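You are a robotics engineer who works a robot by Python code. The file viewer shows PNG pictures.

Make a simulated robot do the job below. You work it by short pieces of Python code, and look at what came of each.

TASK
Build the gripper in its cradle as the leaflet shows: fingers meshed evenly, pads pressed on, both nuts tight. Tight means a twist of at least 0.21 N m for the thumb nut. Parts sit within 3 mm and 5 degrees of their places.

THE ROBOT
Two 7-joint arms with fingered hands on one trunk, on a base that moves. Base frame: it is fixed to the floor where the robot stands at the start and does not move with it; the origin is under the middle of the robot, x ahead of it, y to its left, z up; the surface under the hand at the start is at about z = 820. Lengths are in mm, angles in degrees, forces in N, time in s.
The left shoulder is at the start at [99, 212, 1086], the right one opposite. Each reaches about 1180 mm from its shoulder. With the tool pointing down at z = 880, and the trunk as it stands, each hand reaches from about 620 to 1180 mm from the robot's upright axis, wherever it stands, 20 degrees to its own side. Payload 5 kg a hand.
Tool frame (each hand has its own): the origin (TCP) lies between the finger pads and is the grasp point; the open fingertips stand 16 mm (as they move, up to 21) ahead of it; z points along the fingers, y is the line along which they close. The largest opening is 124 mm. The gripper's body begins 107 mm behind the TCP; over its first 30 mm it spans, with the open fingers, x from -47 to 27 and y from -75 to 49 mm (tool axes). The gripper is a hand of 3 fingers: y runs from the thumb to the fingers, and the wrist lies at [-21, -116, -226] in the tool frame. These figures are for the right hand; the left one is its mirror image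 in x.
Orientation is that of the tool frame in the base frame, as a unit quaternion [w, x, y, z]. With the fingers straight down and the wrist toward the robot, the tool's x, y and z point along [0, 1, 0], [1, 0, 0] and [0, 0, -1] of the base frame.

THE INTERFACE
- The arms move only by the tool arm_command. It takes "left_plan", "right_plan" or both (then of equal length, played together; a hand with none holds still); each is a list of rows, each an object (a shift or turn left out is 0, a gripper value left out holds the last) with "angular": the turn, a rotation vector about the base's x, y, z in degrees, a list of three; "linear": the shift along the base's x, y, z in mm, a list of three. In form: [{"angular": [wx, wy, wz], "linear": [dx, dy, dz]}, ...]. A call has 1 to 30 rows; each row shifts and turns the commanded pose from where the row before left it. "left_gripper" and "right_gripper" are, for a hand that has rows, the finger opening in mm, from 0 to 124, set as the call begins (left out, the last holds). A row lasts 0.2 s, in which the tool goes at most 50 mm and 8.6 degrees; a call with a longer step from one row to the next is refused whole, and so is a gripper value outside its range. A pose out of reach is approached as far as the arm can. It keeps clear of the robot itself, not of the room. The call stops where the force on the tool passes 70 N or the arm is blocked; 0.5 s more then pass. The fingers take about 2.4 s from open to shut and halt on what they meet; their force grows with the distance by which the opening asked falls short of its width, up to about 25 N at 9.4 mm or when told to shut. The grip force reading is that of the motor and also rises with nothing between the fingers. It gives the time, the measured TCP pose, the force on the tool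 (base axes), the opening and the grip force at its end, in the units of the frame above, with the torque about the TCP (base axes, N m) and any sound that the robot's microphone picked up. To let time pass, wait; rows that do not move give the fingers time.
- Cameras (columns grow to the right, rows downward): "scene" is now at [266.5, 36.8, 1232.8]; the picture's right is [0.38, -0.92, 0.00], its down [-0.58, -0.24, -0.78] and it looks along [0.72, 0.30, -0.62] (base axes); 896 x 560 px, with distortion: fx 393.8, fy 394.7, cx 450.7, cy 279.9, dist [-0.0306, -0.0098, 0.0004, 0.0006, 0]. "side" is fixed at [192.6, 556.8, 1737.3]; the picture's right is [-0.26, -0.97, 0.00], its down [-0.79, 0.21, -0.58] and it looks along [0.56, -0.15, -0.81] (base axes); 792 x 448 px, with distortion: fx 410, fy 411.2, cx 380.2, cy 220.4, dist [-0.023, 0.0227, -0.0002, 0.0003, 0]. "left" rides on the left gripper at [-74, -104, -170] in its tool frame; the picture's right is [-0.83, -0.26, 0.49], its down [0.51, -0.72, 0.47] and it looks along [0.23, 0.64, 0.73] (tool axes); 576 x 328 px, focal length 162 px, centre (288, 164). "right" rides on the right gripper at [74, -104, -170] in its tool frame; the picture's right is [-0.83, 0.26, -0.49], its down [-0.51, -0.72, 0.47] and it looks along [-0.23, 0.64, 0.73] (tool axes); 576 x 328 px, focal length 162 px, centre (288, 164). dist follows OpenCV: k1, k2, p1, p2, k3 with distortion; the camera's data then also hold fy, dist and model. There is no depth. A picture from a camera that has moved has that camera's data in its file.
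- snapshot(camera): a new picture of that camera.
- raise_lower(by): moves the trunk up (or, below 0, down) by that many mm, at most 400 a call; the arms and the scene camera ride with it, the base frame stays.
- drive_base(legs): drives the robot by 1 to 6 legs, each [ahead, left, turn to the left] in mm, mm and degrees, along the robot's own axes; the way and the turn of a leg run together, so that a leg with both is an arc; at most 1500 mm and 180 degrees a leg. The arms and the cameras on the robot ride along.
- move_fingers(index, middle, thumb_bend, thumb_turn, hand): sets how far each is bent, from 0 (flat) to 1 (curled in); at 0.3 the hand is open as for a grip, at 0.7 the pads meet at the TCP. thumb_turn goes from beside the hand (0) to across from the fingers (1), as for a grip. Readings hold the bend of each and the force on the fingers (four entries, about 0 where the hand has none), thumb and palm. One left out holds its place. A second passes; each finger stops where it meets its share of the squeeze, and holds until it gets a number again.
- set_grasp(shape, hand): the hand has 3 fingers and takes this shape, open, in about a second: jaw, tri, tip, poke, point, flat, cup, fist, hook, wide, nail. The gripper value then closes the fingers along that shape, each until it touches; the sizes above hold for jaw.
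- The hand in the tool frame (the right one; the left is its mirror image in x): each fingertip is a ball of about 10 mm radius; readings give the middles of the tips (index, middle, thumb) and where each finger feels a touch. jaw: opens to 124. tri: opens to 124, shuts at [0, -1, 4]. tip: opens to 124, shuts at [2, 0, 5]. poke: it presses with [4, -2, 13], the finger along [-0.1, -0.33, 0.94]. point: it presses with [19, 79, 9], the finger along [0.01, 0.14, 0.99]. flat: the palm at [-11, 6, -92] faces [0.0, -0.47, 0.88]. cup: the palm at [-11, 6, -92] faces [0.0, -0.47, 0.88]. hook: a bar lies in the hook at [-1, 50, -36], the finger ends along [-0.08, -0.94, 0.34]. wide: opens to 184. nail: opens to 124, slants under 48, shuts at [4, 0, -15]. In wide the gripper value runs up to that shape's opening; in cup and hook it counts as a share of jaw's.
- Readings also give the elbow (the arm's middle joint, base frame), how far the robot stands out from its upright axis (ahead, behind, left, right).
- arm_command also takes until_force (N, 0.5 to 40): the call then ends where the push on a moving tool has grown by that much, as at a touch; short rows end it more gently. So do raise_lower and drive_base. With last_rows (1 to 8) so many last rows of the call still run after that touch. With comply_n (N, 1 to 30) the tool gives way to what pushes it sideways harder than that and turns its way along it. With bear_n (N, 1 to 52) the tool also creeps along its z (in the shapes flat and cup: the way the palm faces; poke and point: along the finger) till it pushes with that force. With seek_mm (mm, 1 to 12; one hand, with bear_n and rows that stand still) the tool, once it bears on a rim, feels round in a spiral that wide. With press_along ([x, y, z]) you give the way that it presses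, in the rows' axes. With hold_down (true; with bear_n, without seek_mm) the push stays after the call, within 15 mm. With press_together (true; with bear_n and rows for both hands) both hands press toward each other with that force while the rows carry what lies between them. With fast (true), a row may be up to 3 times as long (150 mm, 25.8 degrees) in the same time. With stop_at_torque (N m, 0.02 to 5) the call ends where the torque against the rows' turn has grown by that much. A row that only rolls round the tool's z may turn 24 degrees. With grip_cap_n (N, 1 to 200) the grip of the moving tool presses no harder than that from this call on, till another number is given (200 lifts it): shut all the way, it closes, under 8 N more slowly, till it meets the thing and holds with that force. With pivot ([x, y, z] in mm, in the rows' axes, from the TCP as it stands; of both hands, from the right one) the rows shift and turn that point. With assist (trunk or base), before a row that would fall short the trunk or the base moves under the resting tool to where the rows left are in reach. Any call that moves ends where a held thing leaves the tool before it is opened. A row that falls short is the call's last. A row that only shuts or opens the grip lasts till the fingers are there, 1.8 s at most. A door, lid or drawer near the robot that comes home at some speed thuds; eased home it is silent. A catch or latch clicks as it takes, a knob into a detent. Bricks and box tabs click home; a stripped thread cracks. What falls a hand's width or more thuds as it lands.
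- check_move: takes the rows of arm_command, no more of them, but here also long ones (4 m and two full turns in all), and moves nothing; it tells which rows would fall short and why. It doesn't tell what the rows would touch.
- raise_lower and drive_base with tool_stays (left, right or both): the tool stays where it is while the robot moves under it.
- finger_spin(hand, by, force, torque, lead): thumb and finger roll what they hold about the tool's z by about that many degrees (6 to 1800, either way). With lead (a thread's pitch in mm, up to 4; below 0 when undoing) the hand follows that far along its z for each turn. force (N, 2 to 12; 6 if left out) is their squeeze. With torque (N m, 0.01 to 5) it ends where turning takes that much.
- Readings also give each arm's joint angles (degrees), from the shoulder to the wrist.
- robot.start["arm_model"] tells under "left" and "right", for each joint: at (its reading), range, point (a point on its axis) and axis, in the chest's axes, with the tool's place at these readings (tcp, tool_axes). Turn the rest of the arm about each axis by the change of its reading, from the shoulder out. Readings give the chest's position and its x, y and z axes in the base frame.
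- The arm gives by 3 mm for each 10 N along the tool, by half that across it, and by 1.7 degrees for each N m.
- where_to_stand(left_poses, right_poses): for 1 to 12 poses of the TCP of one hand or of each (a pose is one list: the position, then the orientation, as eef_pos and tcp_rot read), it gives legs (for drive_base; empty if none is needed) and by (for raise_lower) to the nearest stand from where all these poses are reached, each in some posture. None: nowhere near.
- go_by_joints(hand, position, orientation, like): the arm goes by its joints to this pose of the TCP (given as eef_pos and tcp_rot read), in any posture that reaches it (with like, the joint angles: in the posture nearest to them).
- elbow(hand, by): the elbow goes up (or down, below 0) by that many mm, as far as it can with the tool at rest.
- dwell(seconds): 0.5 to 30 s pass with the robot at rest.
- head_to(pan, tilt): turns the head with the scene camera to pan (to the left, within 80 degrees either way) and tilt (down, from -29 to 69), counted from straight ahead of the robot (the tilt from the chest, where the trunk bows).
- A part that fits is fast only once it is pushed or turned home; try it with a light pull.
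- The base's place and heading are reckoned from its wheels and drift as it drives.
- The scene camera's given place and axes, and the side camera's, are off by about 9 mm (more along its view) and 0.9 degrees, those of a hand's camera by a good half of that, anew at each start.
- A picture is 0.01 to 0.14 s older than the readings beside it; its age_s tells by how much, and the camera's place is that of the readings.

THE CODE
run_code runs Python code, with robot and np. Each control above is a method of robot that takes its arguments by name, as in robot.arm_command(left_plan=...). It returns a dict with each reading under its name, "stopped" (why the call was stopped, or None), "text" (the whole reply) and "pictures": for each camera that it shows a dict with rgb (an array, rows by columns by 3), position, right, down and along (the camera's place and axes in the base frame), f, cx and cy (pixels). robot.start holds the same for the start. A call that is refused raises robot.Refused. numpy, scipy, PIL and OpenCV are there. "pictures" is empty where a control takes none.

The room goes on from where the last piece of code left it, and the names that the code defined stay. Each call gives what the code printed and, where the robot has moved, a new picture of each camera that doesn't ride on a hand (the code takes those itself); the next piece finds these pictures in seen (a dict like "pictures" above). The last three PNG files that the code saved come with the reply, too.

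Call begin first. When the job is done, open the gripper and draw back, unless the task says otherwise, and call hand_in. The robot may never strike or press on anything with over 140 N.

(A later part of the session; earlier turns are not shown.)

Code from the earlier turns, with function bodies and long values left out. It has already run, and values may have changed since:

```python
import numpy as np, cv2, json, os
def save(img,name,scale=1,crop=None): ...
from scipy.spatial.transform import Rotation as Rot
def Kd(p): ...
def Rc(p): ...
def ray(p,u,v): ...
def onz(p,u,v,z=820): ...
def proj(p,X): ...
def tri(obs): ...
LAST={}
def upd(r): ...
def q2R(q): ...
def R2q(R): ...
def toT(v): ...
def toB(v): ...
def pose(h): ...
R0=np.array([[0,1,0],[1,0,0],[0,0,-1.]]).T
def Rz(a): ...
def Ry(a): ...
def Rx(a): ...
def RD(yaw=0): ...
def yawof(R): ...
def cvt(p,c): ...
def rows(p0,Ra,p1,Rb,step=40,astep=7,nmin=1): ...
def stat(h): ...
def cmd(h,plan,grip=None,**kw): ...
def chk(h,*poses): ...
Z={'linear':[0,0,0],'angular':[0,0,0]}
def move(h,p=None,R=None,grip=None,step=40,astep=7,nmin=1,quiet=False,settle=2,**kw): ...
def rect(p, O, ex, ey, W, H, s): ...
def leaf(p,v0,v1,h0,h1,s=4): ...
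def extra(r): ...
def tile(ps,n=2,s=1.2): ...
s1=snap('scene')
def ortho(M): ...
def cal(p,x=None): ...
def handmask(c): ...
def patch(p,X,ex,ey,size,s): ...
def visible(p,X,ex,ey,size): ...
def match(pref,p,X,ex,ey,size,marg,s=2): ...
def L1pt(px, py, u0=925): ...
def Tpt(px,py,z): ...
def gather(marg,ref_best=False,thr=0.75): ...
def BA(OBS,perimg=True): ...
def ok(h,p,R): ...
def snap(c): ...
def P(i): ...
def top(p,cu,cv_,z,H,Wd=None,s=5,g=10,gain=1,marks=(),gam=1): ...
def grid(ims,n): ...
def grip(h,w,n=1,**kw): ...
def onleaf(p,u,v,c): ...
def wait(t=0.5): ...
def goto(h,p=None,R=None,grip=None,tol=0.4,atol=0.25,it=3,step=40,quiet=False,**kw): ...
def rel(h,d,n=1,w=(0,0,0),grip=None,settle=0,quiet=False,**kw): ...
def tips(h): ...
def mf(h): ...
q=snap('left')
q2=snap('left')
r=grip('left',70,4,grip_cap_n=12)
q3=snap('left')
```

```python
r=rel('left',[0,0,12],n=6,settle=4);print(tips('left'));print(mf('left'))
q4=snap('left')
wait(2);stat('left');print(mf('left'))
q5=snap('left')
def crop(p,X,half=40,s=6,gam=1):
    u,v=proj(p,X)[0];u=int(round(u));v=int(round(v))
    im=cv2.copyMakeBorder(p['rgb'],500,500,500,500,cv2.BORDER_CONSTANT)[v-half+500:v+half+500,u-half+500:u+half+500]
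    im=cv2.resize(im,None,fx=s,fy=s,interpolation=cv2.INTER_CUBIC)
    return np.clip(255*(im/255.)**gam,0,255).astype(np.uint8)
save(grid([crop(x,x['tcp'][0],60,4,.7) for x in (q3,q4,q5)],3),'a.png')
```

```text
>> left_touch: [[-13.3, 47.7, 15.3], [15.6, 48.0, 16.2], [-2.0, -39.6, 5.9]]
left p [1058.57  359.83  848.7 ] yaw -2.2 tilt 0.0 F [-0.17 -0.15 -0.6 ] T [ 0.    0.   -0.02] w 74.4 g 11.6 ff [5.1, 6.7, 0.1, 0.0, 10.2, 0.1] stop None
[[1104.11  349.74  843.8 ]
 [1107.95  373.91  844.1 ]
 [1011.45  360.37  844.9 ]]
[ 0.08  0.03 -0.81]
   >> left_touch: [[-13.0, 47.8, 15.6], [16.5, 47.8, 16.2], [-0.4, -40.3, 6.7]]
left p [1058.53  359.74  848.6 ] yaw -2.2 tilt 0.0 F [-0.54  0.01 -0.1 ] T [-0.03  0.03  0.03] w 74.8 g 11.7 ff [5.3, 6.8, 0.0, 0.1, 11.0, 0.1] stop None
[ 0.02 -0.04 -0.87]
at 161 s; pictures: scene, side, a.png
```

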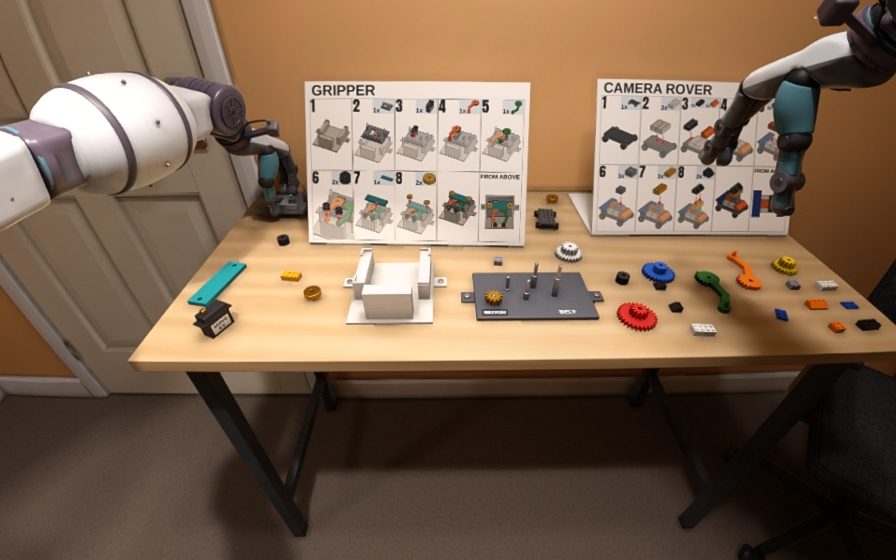

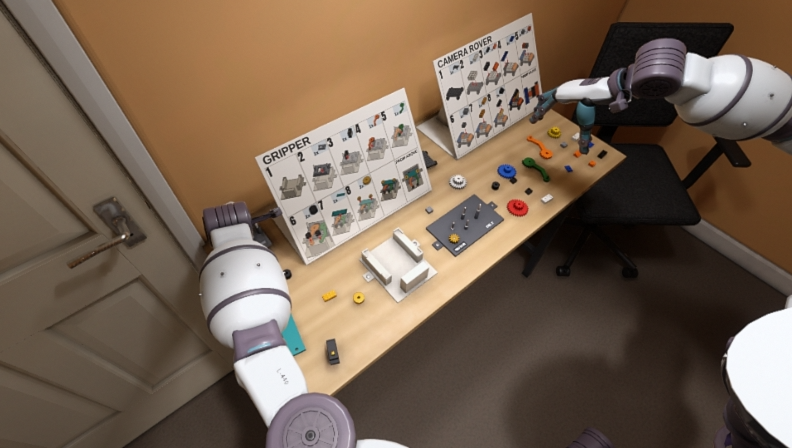

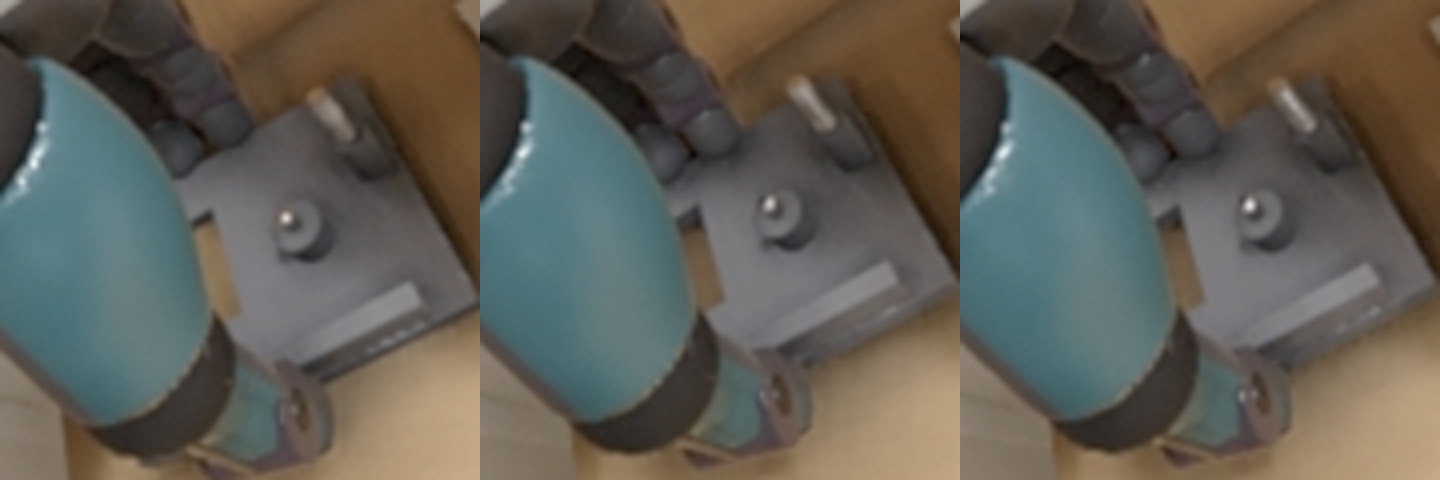

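```python
r=rel('left',[0,0,-12],n=12,until_force=2.5)
wait(.5);stat('left');print(mf('left'))
```

```text
>> left_touch: [[-13.4, 47.8, 15.9], [17.2, 48.0, 15.4], [-0.6, -40.8, 5.2]]
   >> stopped in row 9 (left hand): the force on the tool changed by as much as was asked; the commanded pose now lies on the row's line, as far along as the tool got
left p [1059.59  359.94  841.7 ] yaw -2.2 tilt 0.2 F [1.21 0.04 1.7 ] T [ 0.   -0.04  0.  ] w 74.6 g 12.0 ff [5.4, 7.0, 0.1, 0.0, 10.9, 0.0] stop stopped in row 9 (left hand): the force on the tool changed by as much as was asked; the commanded pose now lies on the row's line, as far along as the tool got
   >> left_touch: [[-12.8, 47.5, 16.6], [16.7, 48.0, 15.6], [-0.1, -39.9, 5.7]]
left p [1059.59  359.94  841.7 ] yaw -2.2 tilt 0.2 F [0.68 0.58 0.2 ] T [ 0.02 -0.06 -0.01] w 74.6 g 12.4 ff [5.4, 7.1, 0.0, 0.0, 10.9, 0.0] stop None
[-0.17  0.12  0.42]
at 164 s; pictures: scene, side
```

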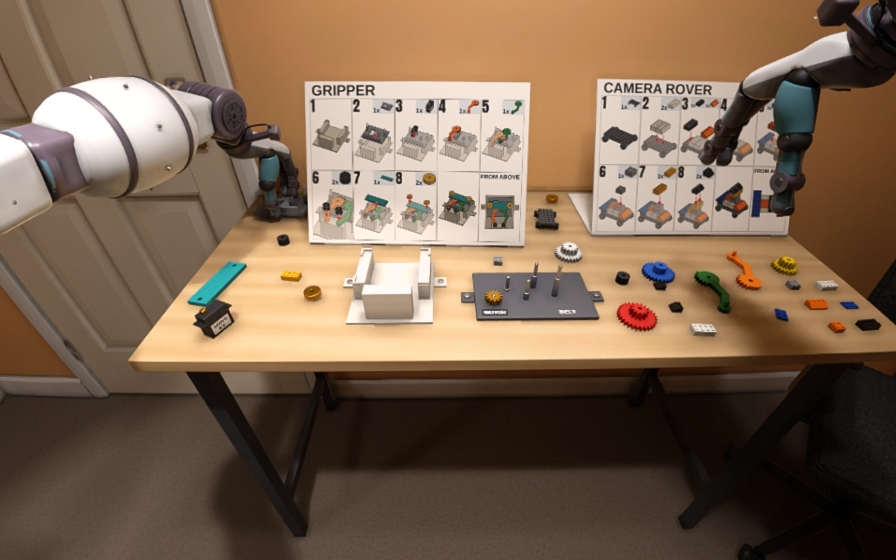

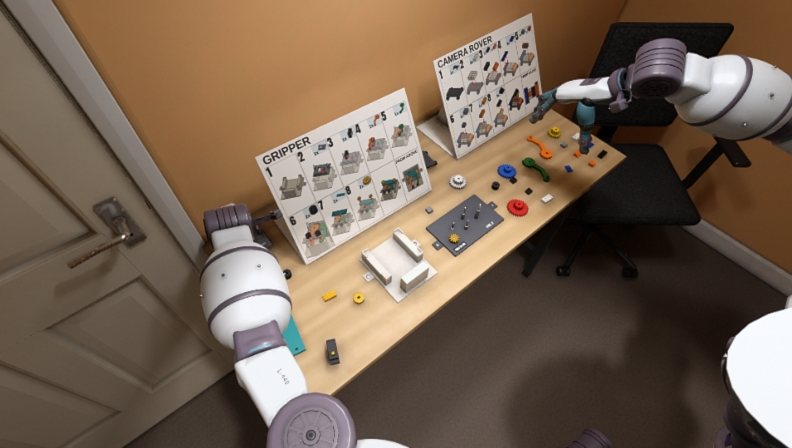

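```python
rel('left',[0,0,-1.5],n=2,settle=1)
grip('left',102,3);stat('left')
goto('left',[1050,365,885],RD(0),step=15,it=1)
qa=snap('left')
goto('left',[1030,430,895],RD(15),it=1)
qb=snap('left')
save(grid([top(x,1060,360,826,120,140,5,gam=.7) for x in (qa,qb)]+[top(x,1060,360,840,120,140,5,gam=.7) for x in (qa,qb)],2),'a.png')
```

```text
>> left_touch: [[-12.7, 47.9, 16.2], [16.9, 48.1, 16.1], [-0.1, -40.7, 5.5]]
left p [1059.64  359.81  841.6 ] yaw -2.2 tilt 0.2 F [0.75 0.77 0.9 ] T [-0.02 -0.13 -0.02] w 74.6 g 12.3 ff [5.3, 7.2, 0.1, 0.0, 11.1, 0.1] stop None
   >> left_touch: [[-9.0, 55.3, 11.5], -, -]
left p [1058.91  361.42  839.6 ] yaw -2.2 tilt 0.0 F [ 0.6 -0.9  0.6] T [0.02 0.01 0.01] w 102.1 g 0.1 ff [0.4, 0.1, 0.0, 0.0, 0.1, 0.1] stop None
left p [1049.56  363.69  885.5 ] yaw -0.0 tilt 0.3 F [ 0.02 -0.22 -0.5 ] T [ 0.02  0.03 -0.01] w 102.6 g 0.0 ff [0.0, 0.0, 0.0, 0.1, 0.0, 0.0] stop None
left p [1032.28  428.61  896.1 ] yaw 14.7 tilt 0.2 F [-0.71  1.16  0.1 ] T [-0.   -0.03  0.01] w 102.6 g 0.0 ff [0.0, 0.0, 0.0, 0.1, 0.0, 0.0] stop None
at 170 s; pictures: scene, side, a.png
```

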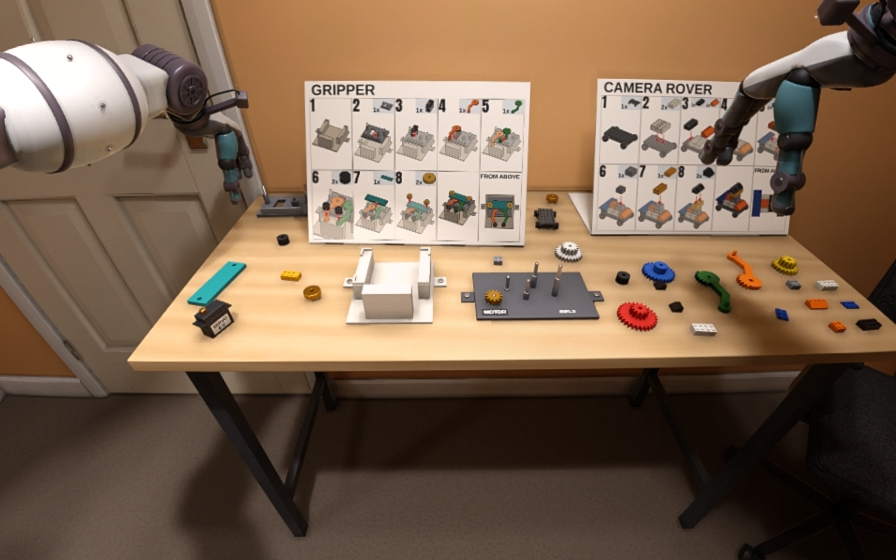

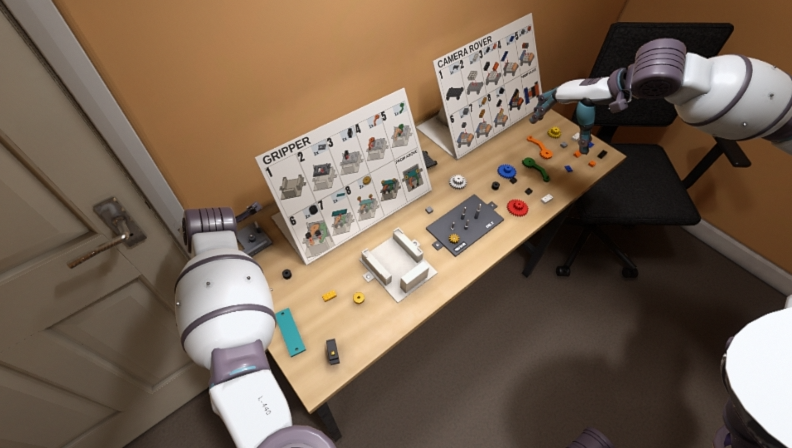

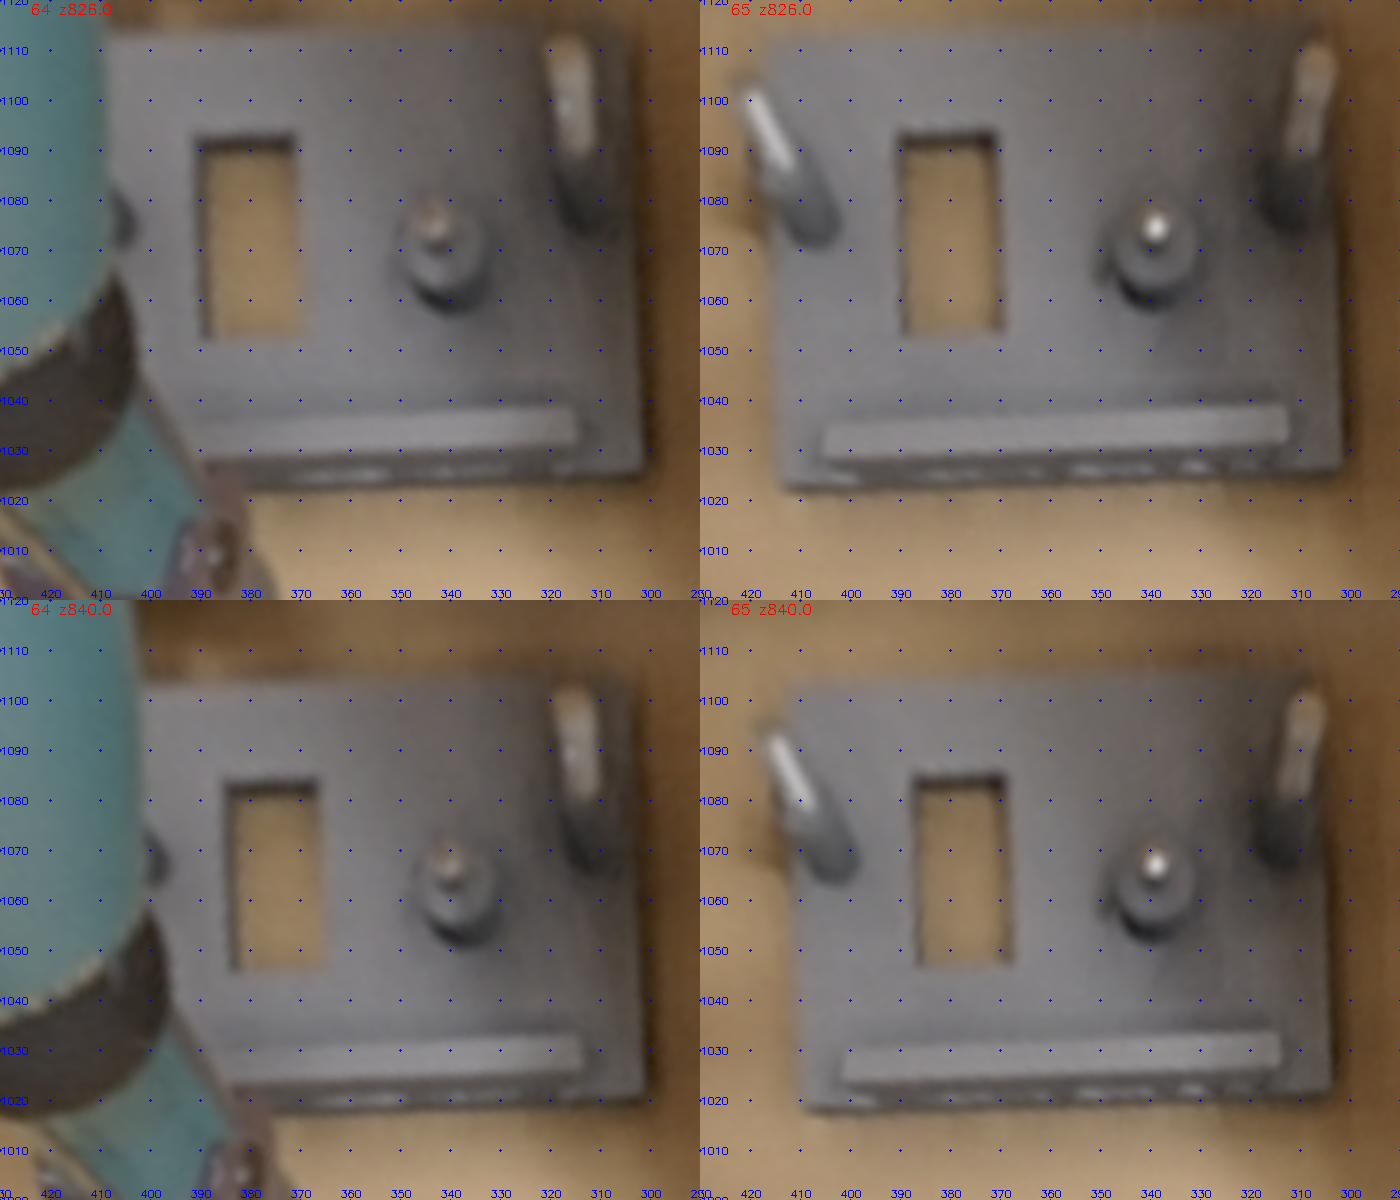

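```python
def vert(p,X,W=60,H=60,s=6,gam=.7,d=None,g=5):
    # vertical plane through X (bottom centre) facing the camera
    if isinstance(p,int): p=P(p)
    X=np.array(X,float)
    if d is None:
        d=X-p['position'];d[2]=0
    d=np.array(d,float);d/=np.linalg.norm(d)
    ex=np.array([d[1],-d[0],0]);O=X-ex*W/2+[0,0,H]
    im=rect(p,O,ex,[0,0,-1],W,H,s);im=np.clip(255*(im/255.)**gam,0,255).astype(np.uint8).copy()
    for z in range(int(np.ceil(X[2]/g))*g,int(X[2]+H)+1,g):
        y=int(round((X[2]+H-z)*s-.5));cv2.putText(im,str(z),(0,y+4),0,.35,(0,0,255),1)
        for k in range(-int(W/2/g),int(W/2/g)+1): cv2.drawMarker(im,(int(round((W/2+k*g)*s-.5)),y),(0,0,255) if k else (255,0,0),0,3,1)
    cv2.putText(im,str(p['id']),(30,14),0,.5,(255,0,0),1)
    return im
ims=[vert(i,[1052.5,341,810],50,65,5.5) for i in (21,25,26,55,s1['id'])]+[vert(i,[1067.5,407,810],50,65,5.5) for i in (20,25,26,55,s1['id'])]+[vert(i,[1016,363,810],50,65,5.5,d=[1,0,0]) for i in (21,25,26,55,s1['id'])]
save(grid(ims,5),'a.png')
```

```text
at 170 s; pictures: a.png
```

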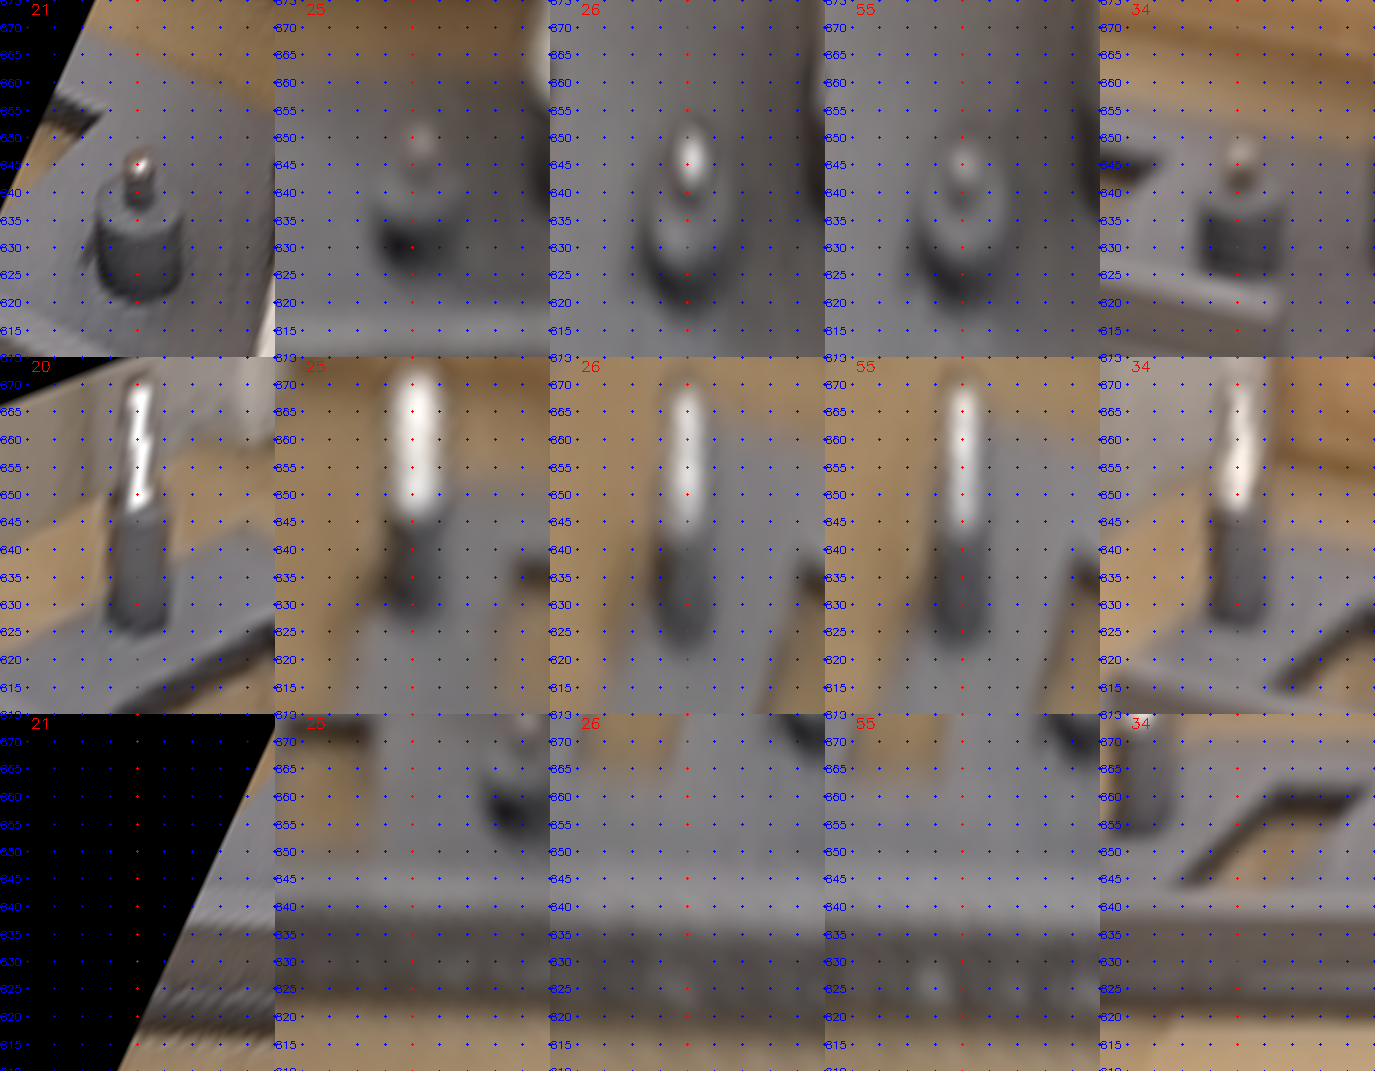

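```python
upd(robot.set_grasp(shape='tri',hand='left'))
Rg=Rz(10)@Ry(-6)@R0
goto('left',[1048,336.5,895],Rg,grip=54)
print(tips('left'))
goto('left',[1048,336.5,858],Rg,step=10)
print(tips('left'))
q=snap('left')
save(np.hstack([top(q,1055,340,840,120,120,5,gam=.7,marks=[(*t[:2],10) for t in tips('left')]),crop(q,q['tcp'][0],60,5,.7)]),'a.png')
```

```text
left p [1047.29  336.9   895.1 ] yaw 10.3 tilt 6.0 F [ 0.06  0.41 -0.5 ] T [-0.02 -0.01 -0.01] w 53.7 g 0.0 ff [0.0, 0.1, 0.0, 0.1, 0.1, 0.1] stop None
[[1085.94  331.83  893.98]
 [1080.97  355.63  894.25]
 [1010.87  329.75  887.51]]
left p [1047.98  335.96  859.2 ] yaw 10.0 tilt 6.0 F [ 0.03 -0.45 -0.4 ] T [ 0.   -0.02  0.  ] w 53.6 g 0.1 ff [0.1, 0.0, 0.0, 0.0, 0.0, 0.1] stop None
[[1086.6   330.66  858.07]
 [1081.77  354.48  858.35]
 [1011.52  329.04  851.61]]
at 178 s; pictures: scene, side, a.png
```

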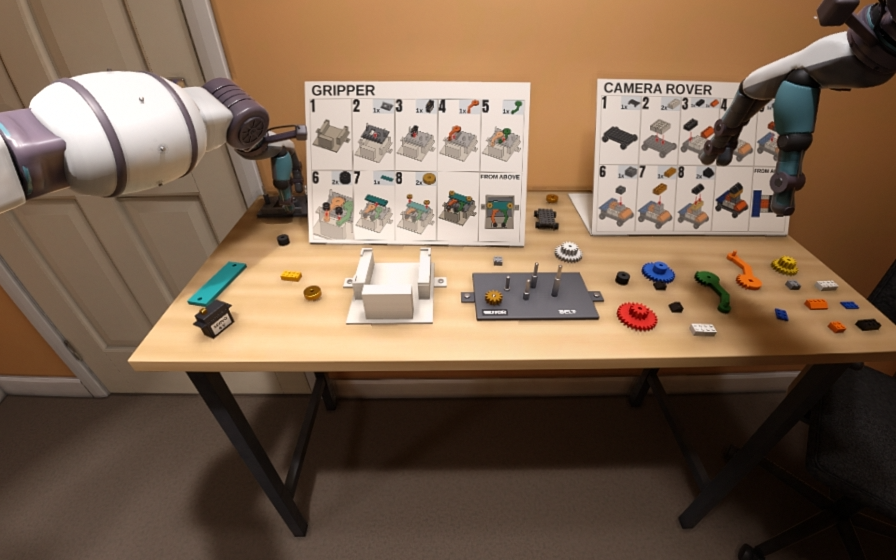

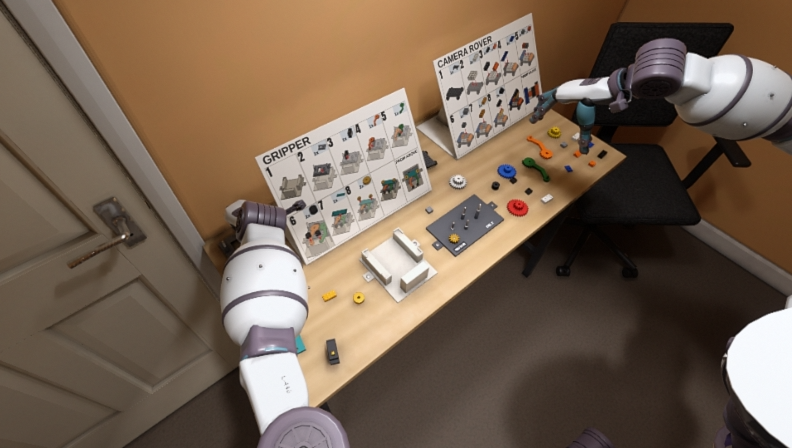

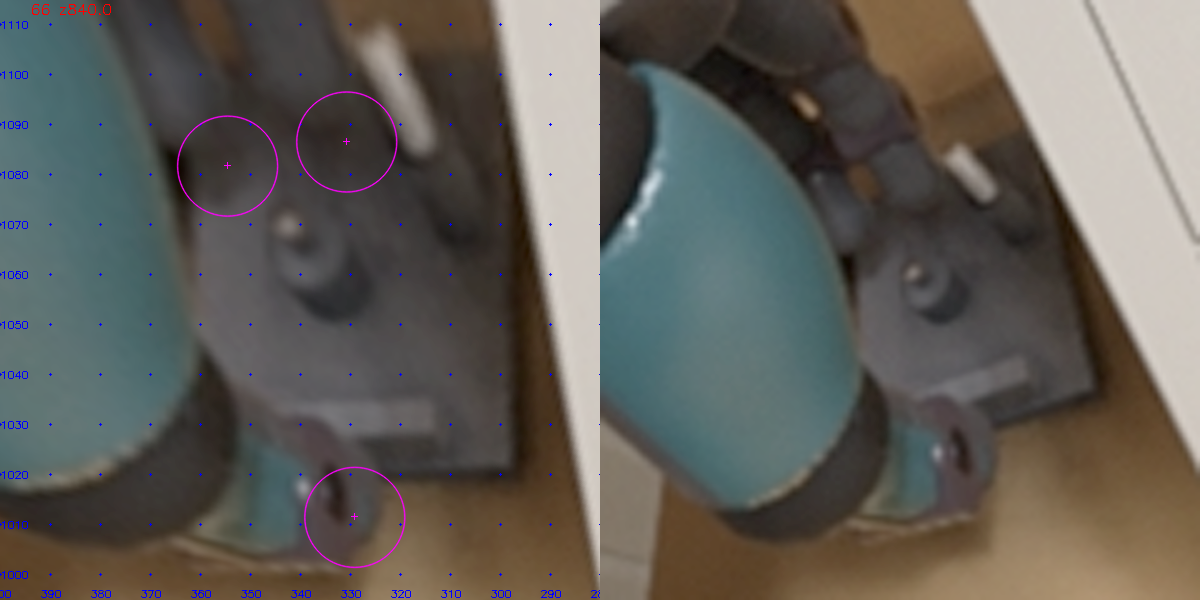

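```python
r=rel('left',[0,0,-24],n=16,until_force=2.5)
print(tips('left'))
```

```text
>> stopped in row 14 (left hand): the force on the tool changed by as much as was asked; the commanded pose now lies on the row's line, as far along as the tool got
left p [1047.67  335.99  840.6 ] yaw 10.0 tilt 6.0 F [0.26 0.11 0.2 ] T [ 0.03 -0.01  0.  ] w 53.7 g 0.1 ff [0.0, 0.1, 0.1, 0.0, 0.0, 0.0] stop stopped in row 14 (left hand): the force on the tool changed by as much as was asked; the commanded pose now lies on the row's line, as far along as the tool got
[[1086.29  330.69  839.47]
 [1081.46  354.51  839.81]
 [1011.21  329.08  832.98]]
at 181 s; pictures: scene, side
```

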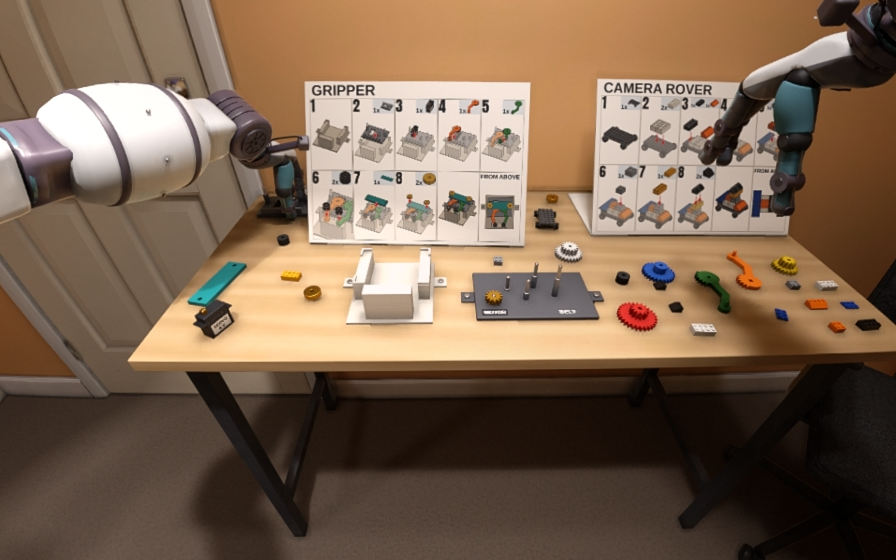

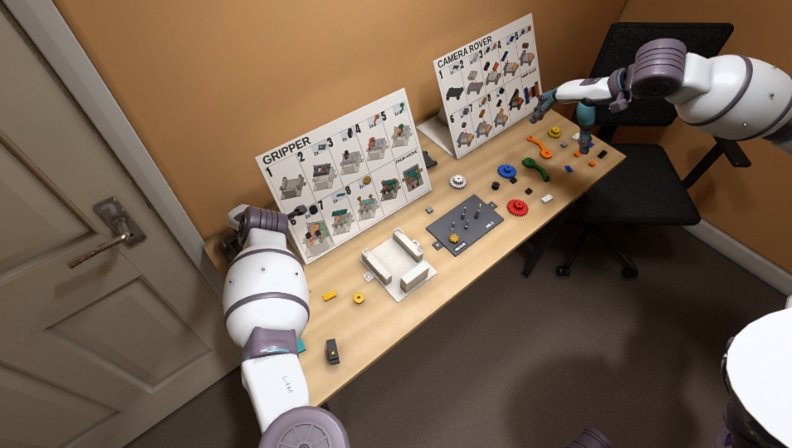

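```python
def ff(h): return np.array(LAST[h+'_finger forces'])
def creep(h,d,n,thr=0.5,quiet=False):
    f0=ff(h).sum()
    for i in range(n):
        rel(h,d,1,settle=2,quiet=True)
        if not quiet: print(pose(h)[0],ff(h),mf(h))
        if ff(h).sum()-f0>thr: break
creep('left',[0,0,-0.8],6,0.8)
print(tips('left'))
```

```text
>> left_touch: [-, [18.0, 35.0, 15.9], [-5.2, -42.3, 15.5]]
[1047.41  335.88  840.4 ] [0.  0.6 0.  0.  1.2 0.1] [ 0.36 -0.39  1.76]
[[1086.03  330.57  839.27]
 [1081.43  354.33  839.37]
 [1012.14  329.67  832.84]]
at 182 s; pictures: scene, side
```

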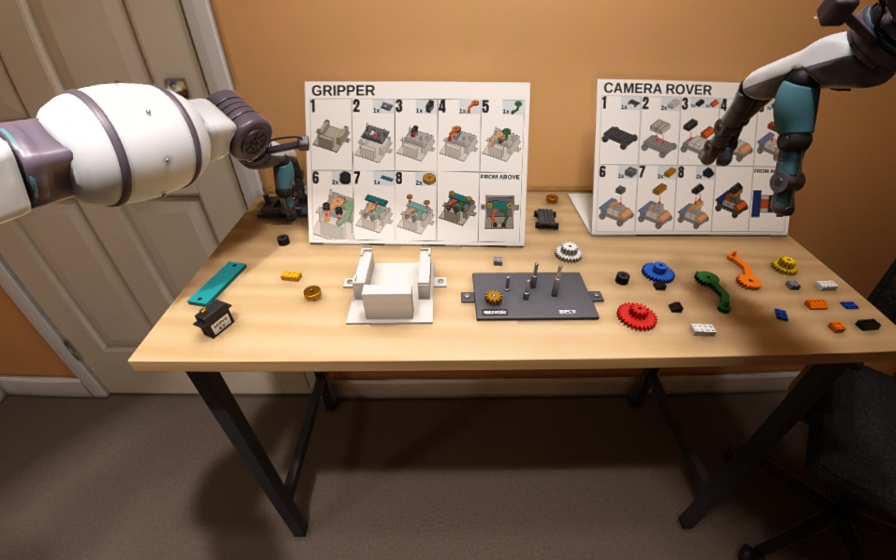

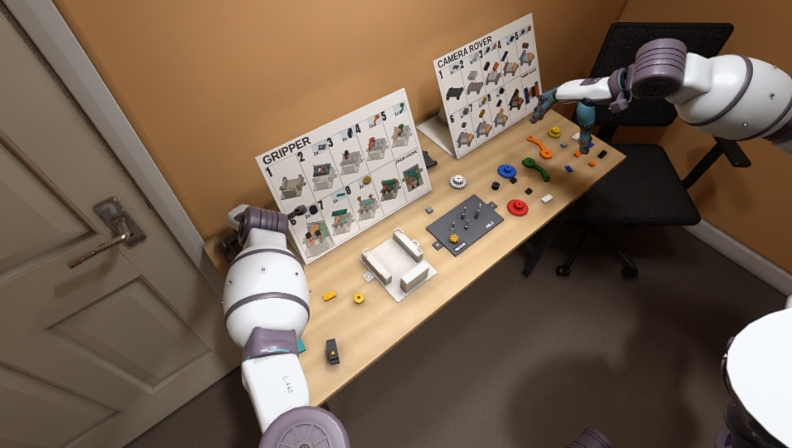

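```python
qg0=snap('left')
r=grip('left',25,5,grip_cap_n=12);stat('left');print(tips('left'));print(mf('left'))
qg1=snap('left')
r=rel('left',[0,0,10],n=5,settle=4);print(tips('left'));print(mf('left'))
qg2=snap('left')
wait(2);stat('left');print(mf('left'))
qg3=snap('left')
save(grid([crop(x,x['tcp'][0],55,5,.7) for x in (qg0,qg1,qg2,qg3)],2),'a.png')
```

```text
>> left_touch: [[-10.4, 25.5, 8.5], [6.6, 23.5, 5.3], [-0.7, -20.1, 3.9]]
left p [1047.31  335.92  840.7 ] yaw 9.8 tilt 6.2 F [-0.22  0.52  3.3 ] T [-0.03 -0.1  -0.01] w 35.7 g 12.3 ff [7.6, 4.1, 0.0, 0.1, 9.6, 0.0] stop None
[[1077.78  327.98  838.82]
 [1072.37  353.13  839.25]
 [1020.9   331.34  834.66]]
[-0.18 -0.2   2.18]
   >> left_touch: [[-9.2, 23.8, 6.1], [6.2, 22.4, 3.3], [-0.3, -20.6, 4.6]]
left p [1048.06  333.55  849.9 ] yaw 9.8 tilt 6.1 F [-0.02  0.22 -1.  ] T [ 0.03 -0.03  0.02] w 35.2 g 12.0 ff [6.0, 3.9, 0.0, 0.0, 10.1, 0.0] stop None
[[1078.53  325.61  847.93]
 [1071.84  350.54  848.25]
 [1019.99  328.59  842.75]]
[-0.04  0.24 -0.83]
   >> left_touch: [[-8.0, 23.8, 6.2], [5.6, 22.3, 4.1], [-0.4, -20.6, 3.9]]
left p [1048.1   333.64  849.9 ] yaw 9.8 tilt 6.1 F [ 0.67  0.05 -1.3 ] T [0.   0.09 0.  ] w 34.8 g 11.5 ff [6.3, 3.9, 0.0, 0.0, 10.3, 0.0] stop None
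[-0.12  0.16 -0.87]
at 188 s; pictures: scene, side, a.png
```

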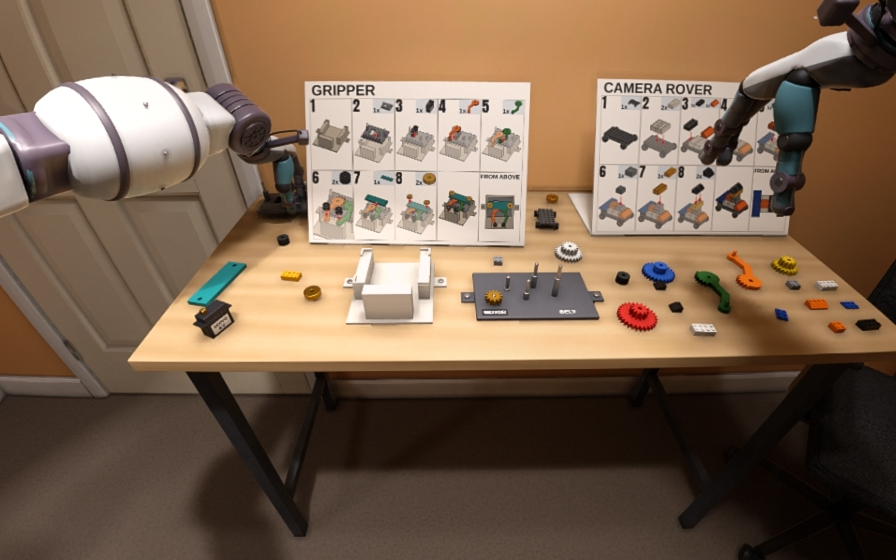

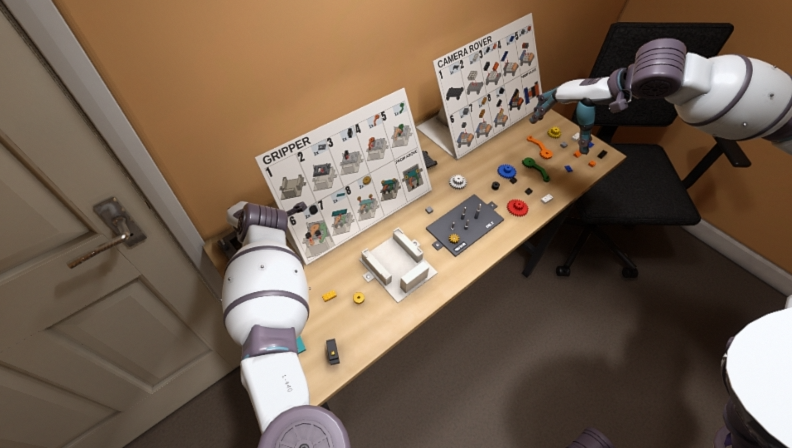

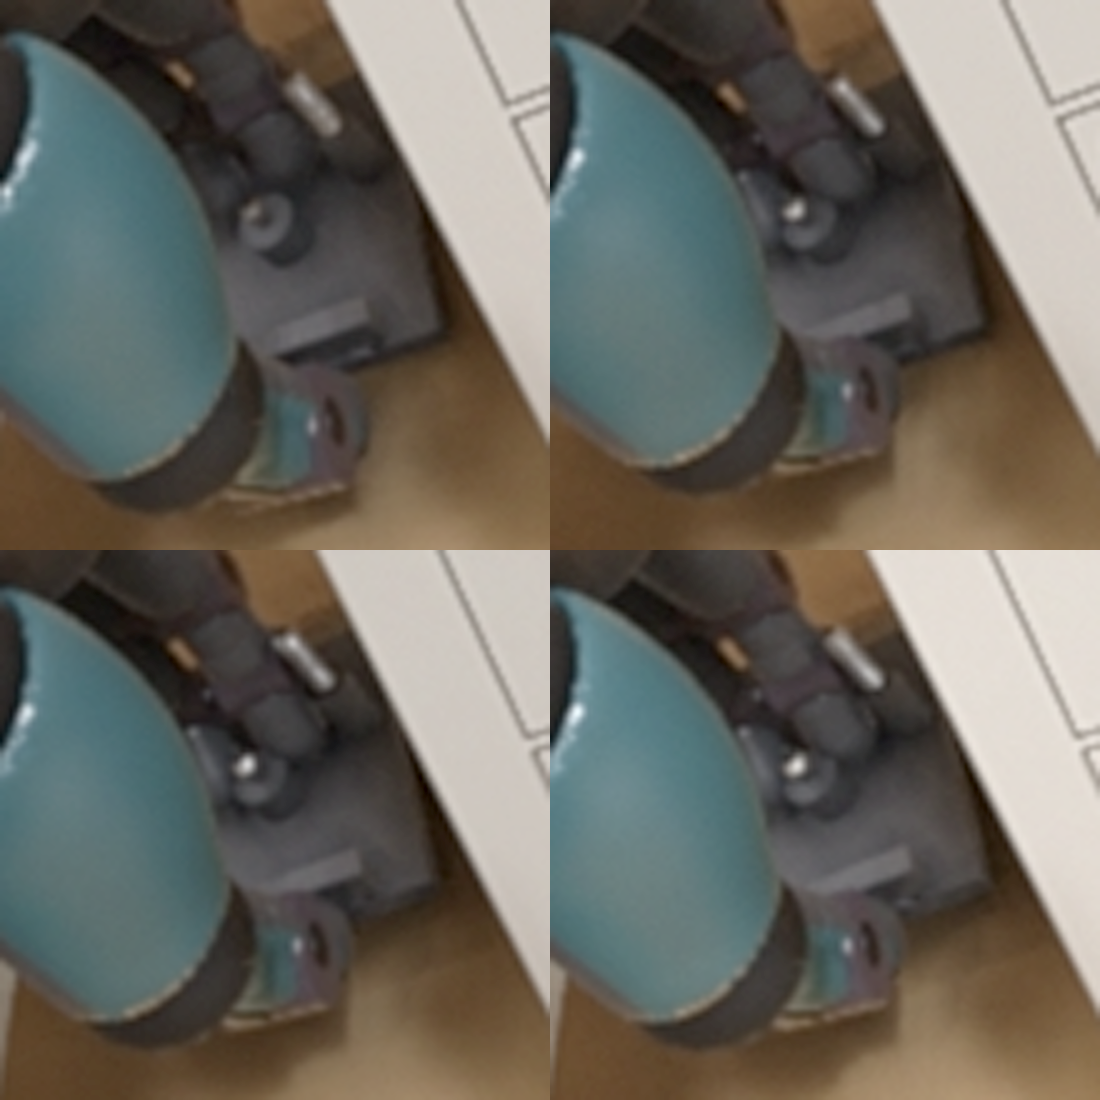

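```python
def smooth(h,p=None,R=None,v=15,av=3,grip=None,quiet=False,**kw):
    # eased straight move
    p0,Ra=pose(h)
    if p is None:p=p0
    if R is None:R=Ra
    d=toB(np.array(p,float)-p0); w=toB(np.degrees(Rot.from_matrix(R@Ra.T).as_rotvec()))
    n=int(max(2,np.ceil(np.linalg.norm(d)/v),np.ceil(np.linalg.norm(w)/av)))
    wt=np.array([.25,.5,.75]+[1]*max(0,n-3)+[.75,.5,.25]) if n>=3 else np.array([.5,1,.5])
    wt=wt/wt.sum()
    pl=[{'linear':[float(x) for x in d*k],'angular':[float(x) for x in w*k]} for k in wt]+[Z]*3
    for i in range(0,len(pl),30):
        r=cmd(h,pl[i:i+30],grip if i==0 else None,**kw)
        if r['stopped']: break
    if not quiet: stat(h)
    return r
smooth('left',[1040,345,868],v=8)
smooth('left',[790,335,880],v=15)
def vcrop(i): return top(i,795,82,858,120,140,5,gam=2)
save(grid([vcrop(i) for i in (20,21,45,31)],2),'a.png')
save(grid([vert(i,[749,82,830],140,50,5,gam=2,d=[1,0,0]) for i in (s1['id'],44,23,33)],2),'b.png')
```

```text
>> left_touch: [[-8.3, 24.3, 6.3], [6.1, 22.1, 4.4], [-0.6, -20.7, 3.3]]
left p [1040.6   346.84  867.9 ] yaw 9.8 tilt 6.0 F [-0.3 -0.2 -1.1] T [-0.03  0.02  0.02] w 34.8 g 12.3 ff [6.4, 4.0, 0.0, 0.0, 10.3, 0.0] stop None
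   >> left_touch: [[-8.2, 23.9, 6.3], [6.1, 22.1, 4.1], [-1.0, -20.7, 5.9]]
left p [789.55 334.68 879.1 ] yaw 9.8 tilt 6.1 F [ 0.08  0.72 -0.1 ] T [-0.02 -0.01  0.03] w 33.4 g 11.9 ff [7.2, 5.2, 0.1, 0.0, 10.0, 0.0] stop None
at 194 s; pictures: scene, side, a.png, b.png
```

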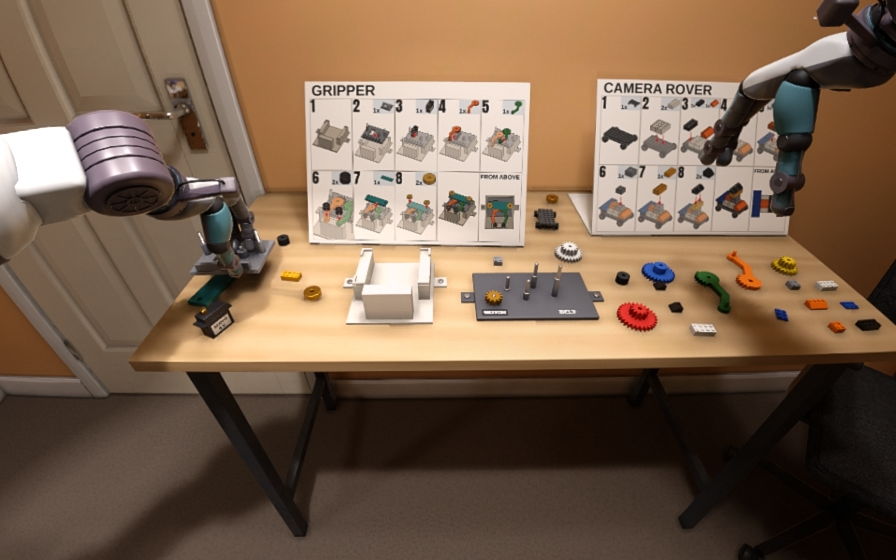

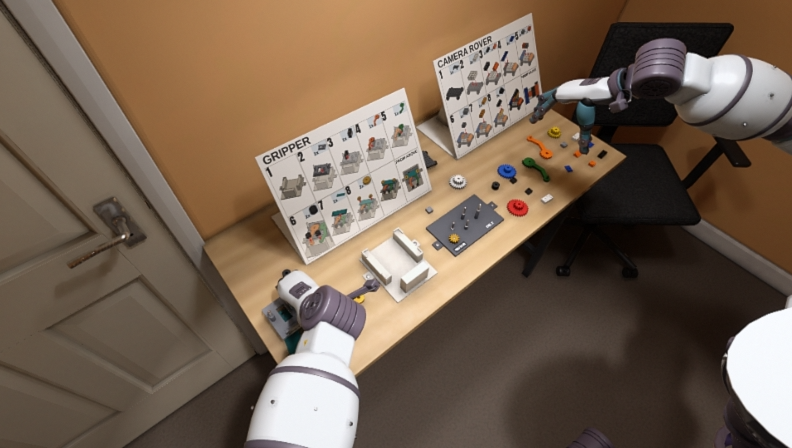

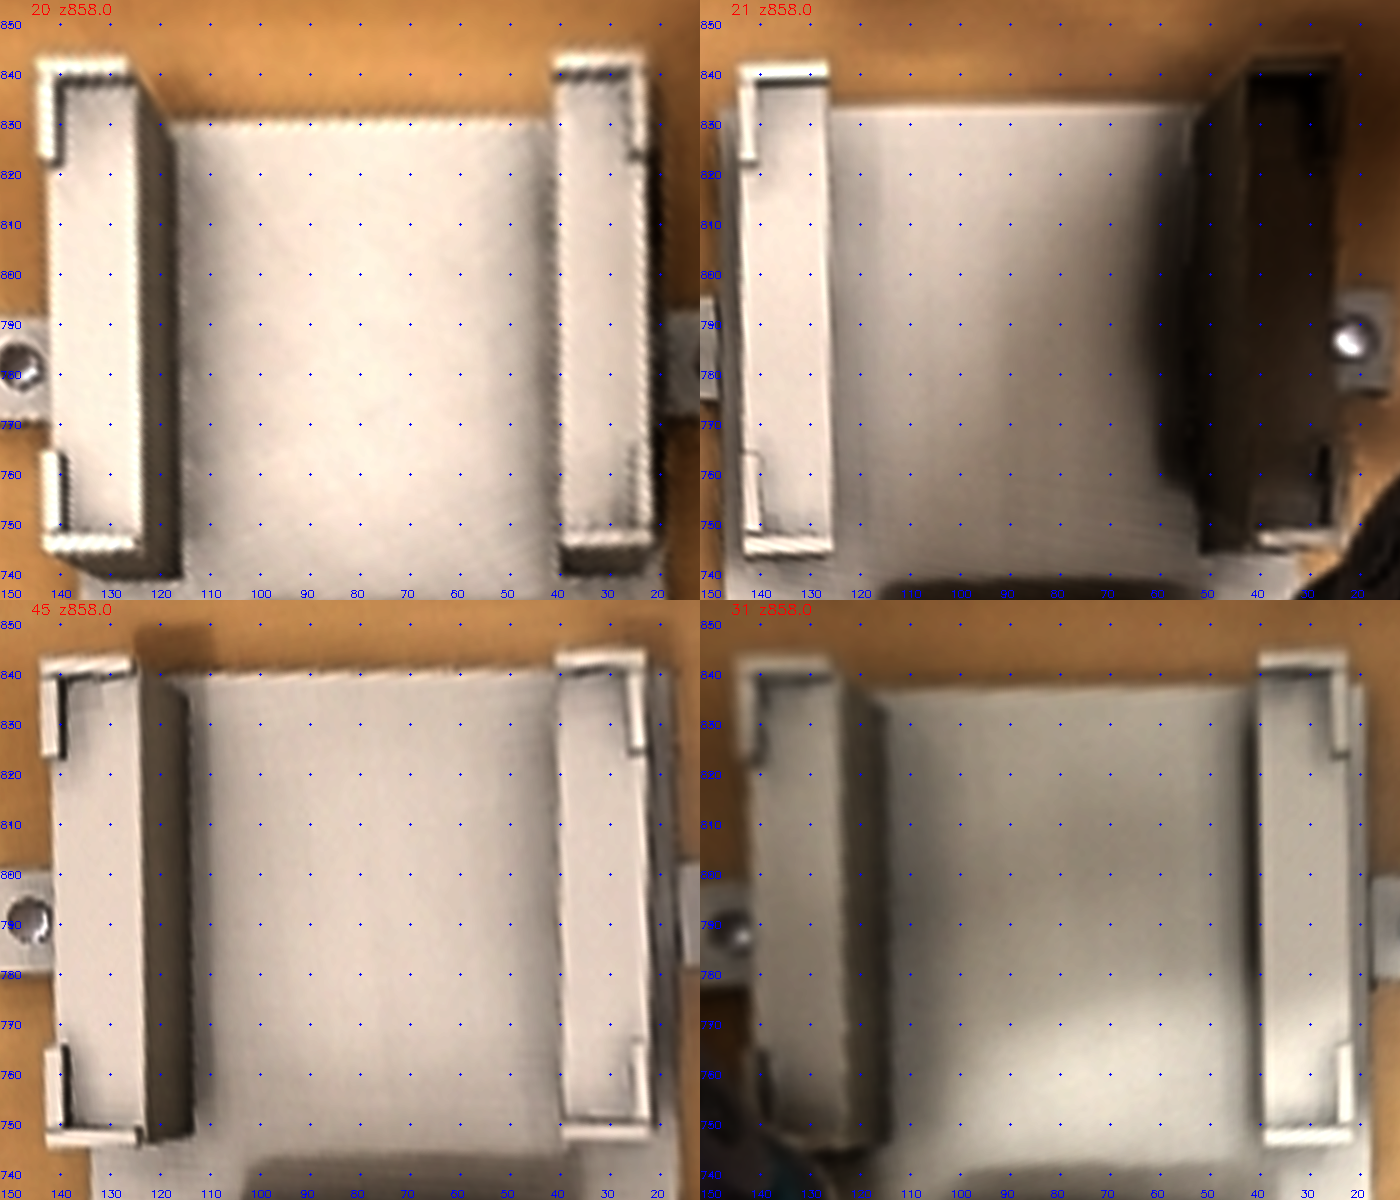

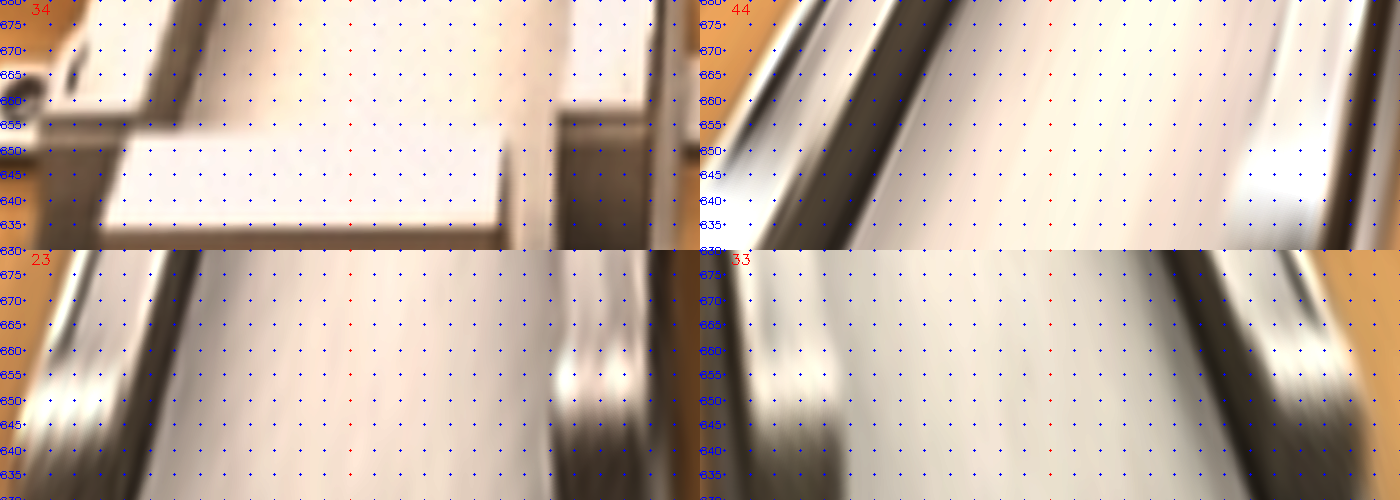

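```python
smooth('left',[775,250,900],v=15)
smooth('left',[772,60,897],Rz(9)@Ry(-6)@R0,v=15)
ql=snap('left');qs=snap('scene');qd=snap('side')
zt=pose('left')[0][2]-840.7+827
save(grid([top(x,795,82,zt,130,140,5,gam=.7) for x in (ql,qs,qd)]+[cv2.resize(crop(qs,[795,82,880],65,5,.7),(700,650))],2),'a.png')
```

```text
>> left_touch: [[-8.3, 23.8, 5.7], [5.2, 22.2, 4.6], [-0.4, -19.7, 4.7]]
left p [775.46 250.1  900.2 ] yaw 9.8 tilt 6.1 F [ 0.25 -0.43 -1.  ] T [-0.02  0.01 -0.02] w 33.7 g 12.0 ff [7.8, 4.7, 0.1, 0.1, 10.2, 0.0] stop None
   >> left_touch: [[-7.8, 23.6, 6.1], [5.4, 22.3, 4.1], [-1.3, -19.8, 4.9]]
left p [773.12  59.46 897.2 ] yaw 9.4 tilt 6.0 F [ 0.19 -1.38 -1.2 ] T [0.01 0.03 0.05] w 33.7 g 12.0 ff [8.0, 4.8, 0.1, 0.1, 10.1, 0.0] stop None
at 201 s; pictures: scene, side, a.png
```

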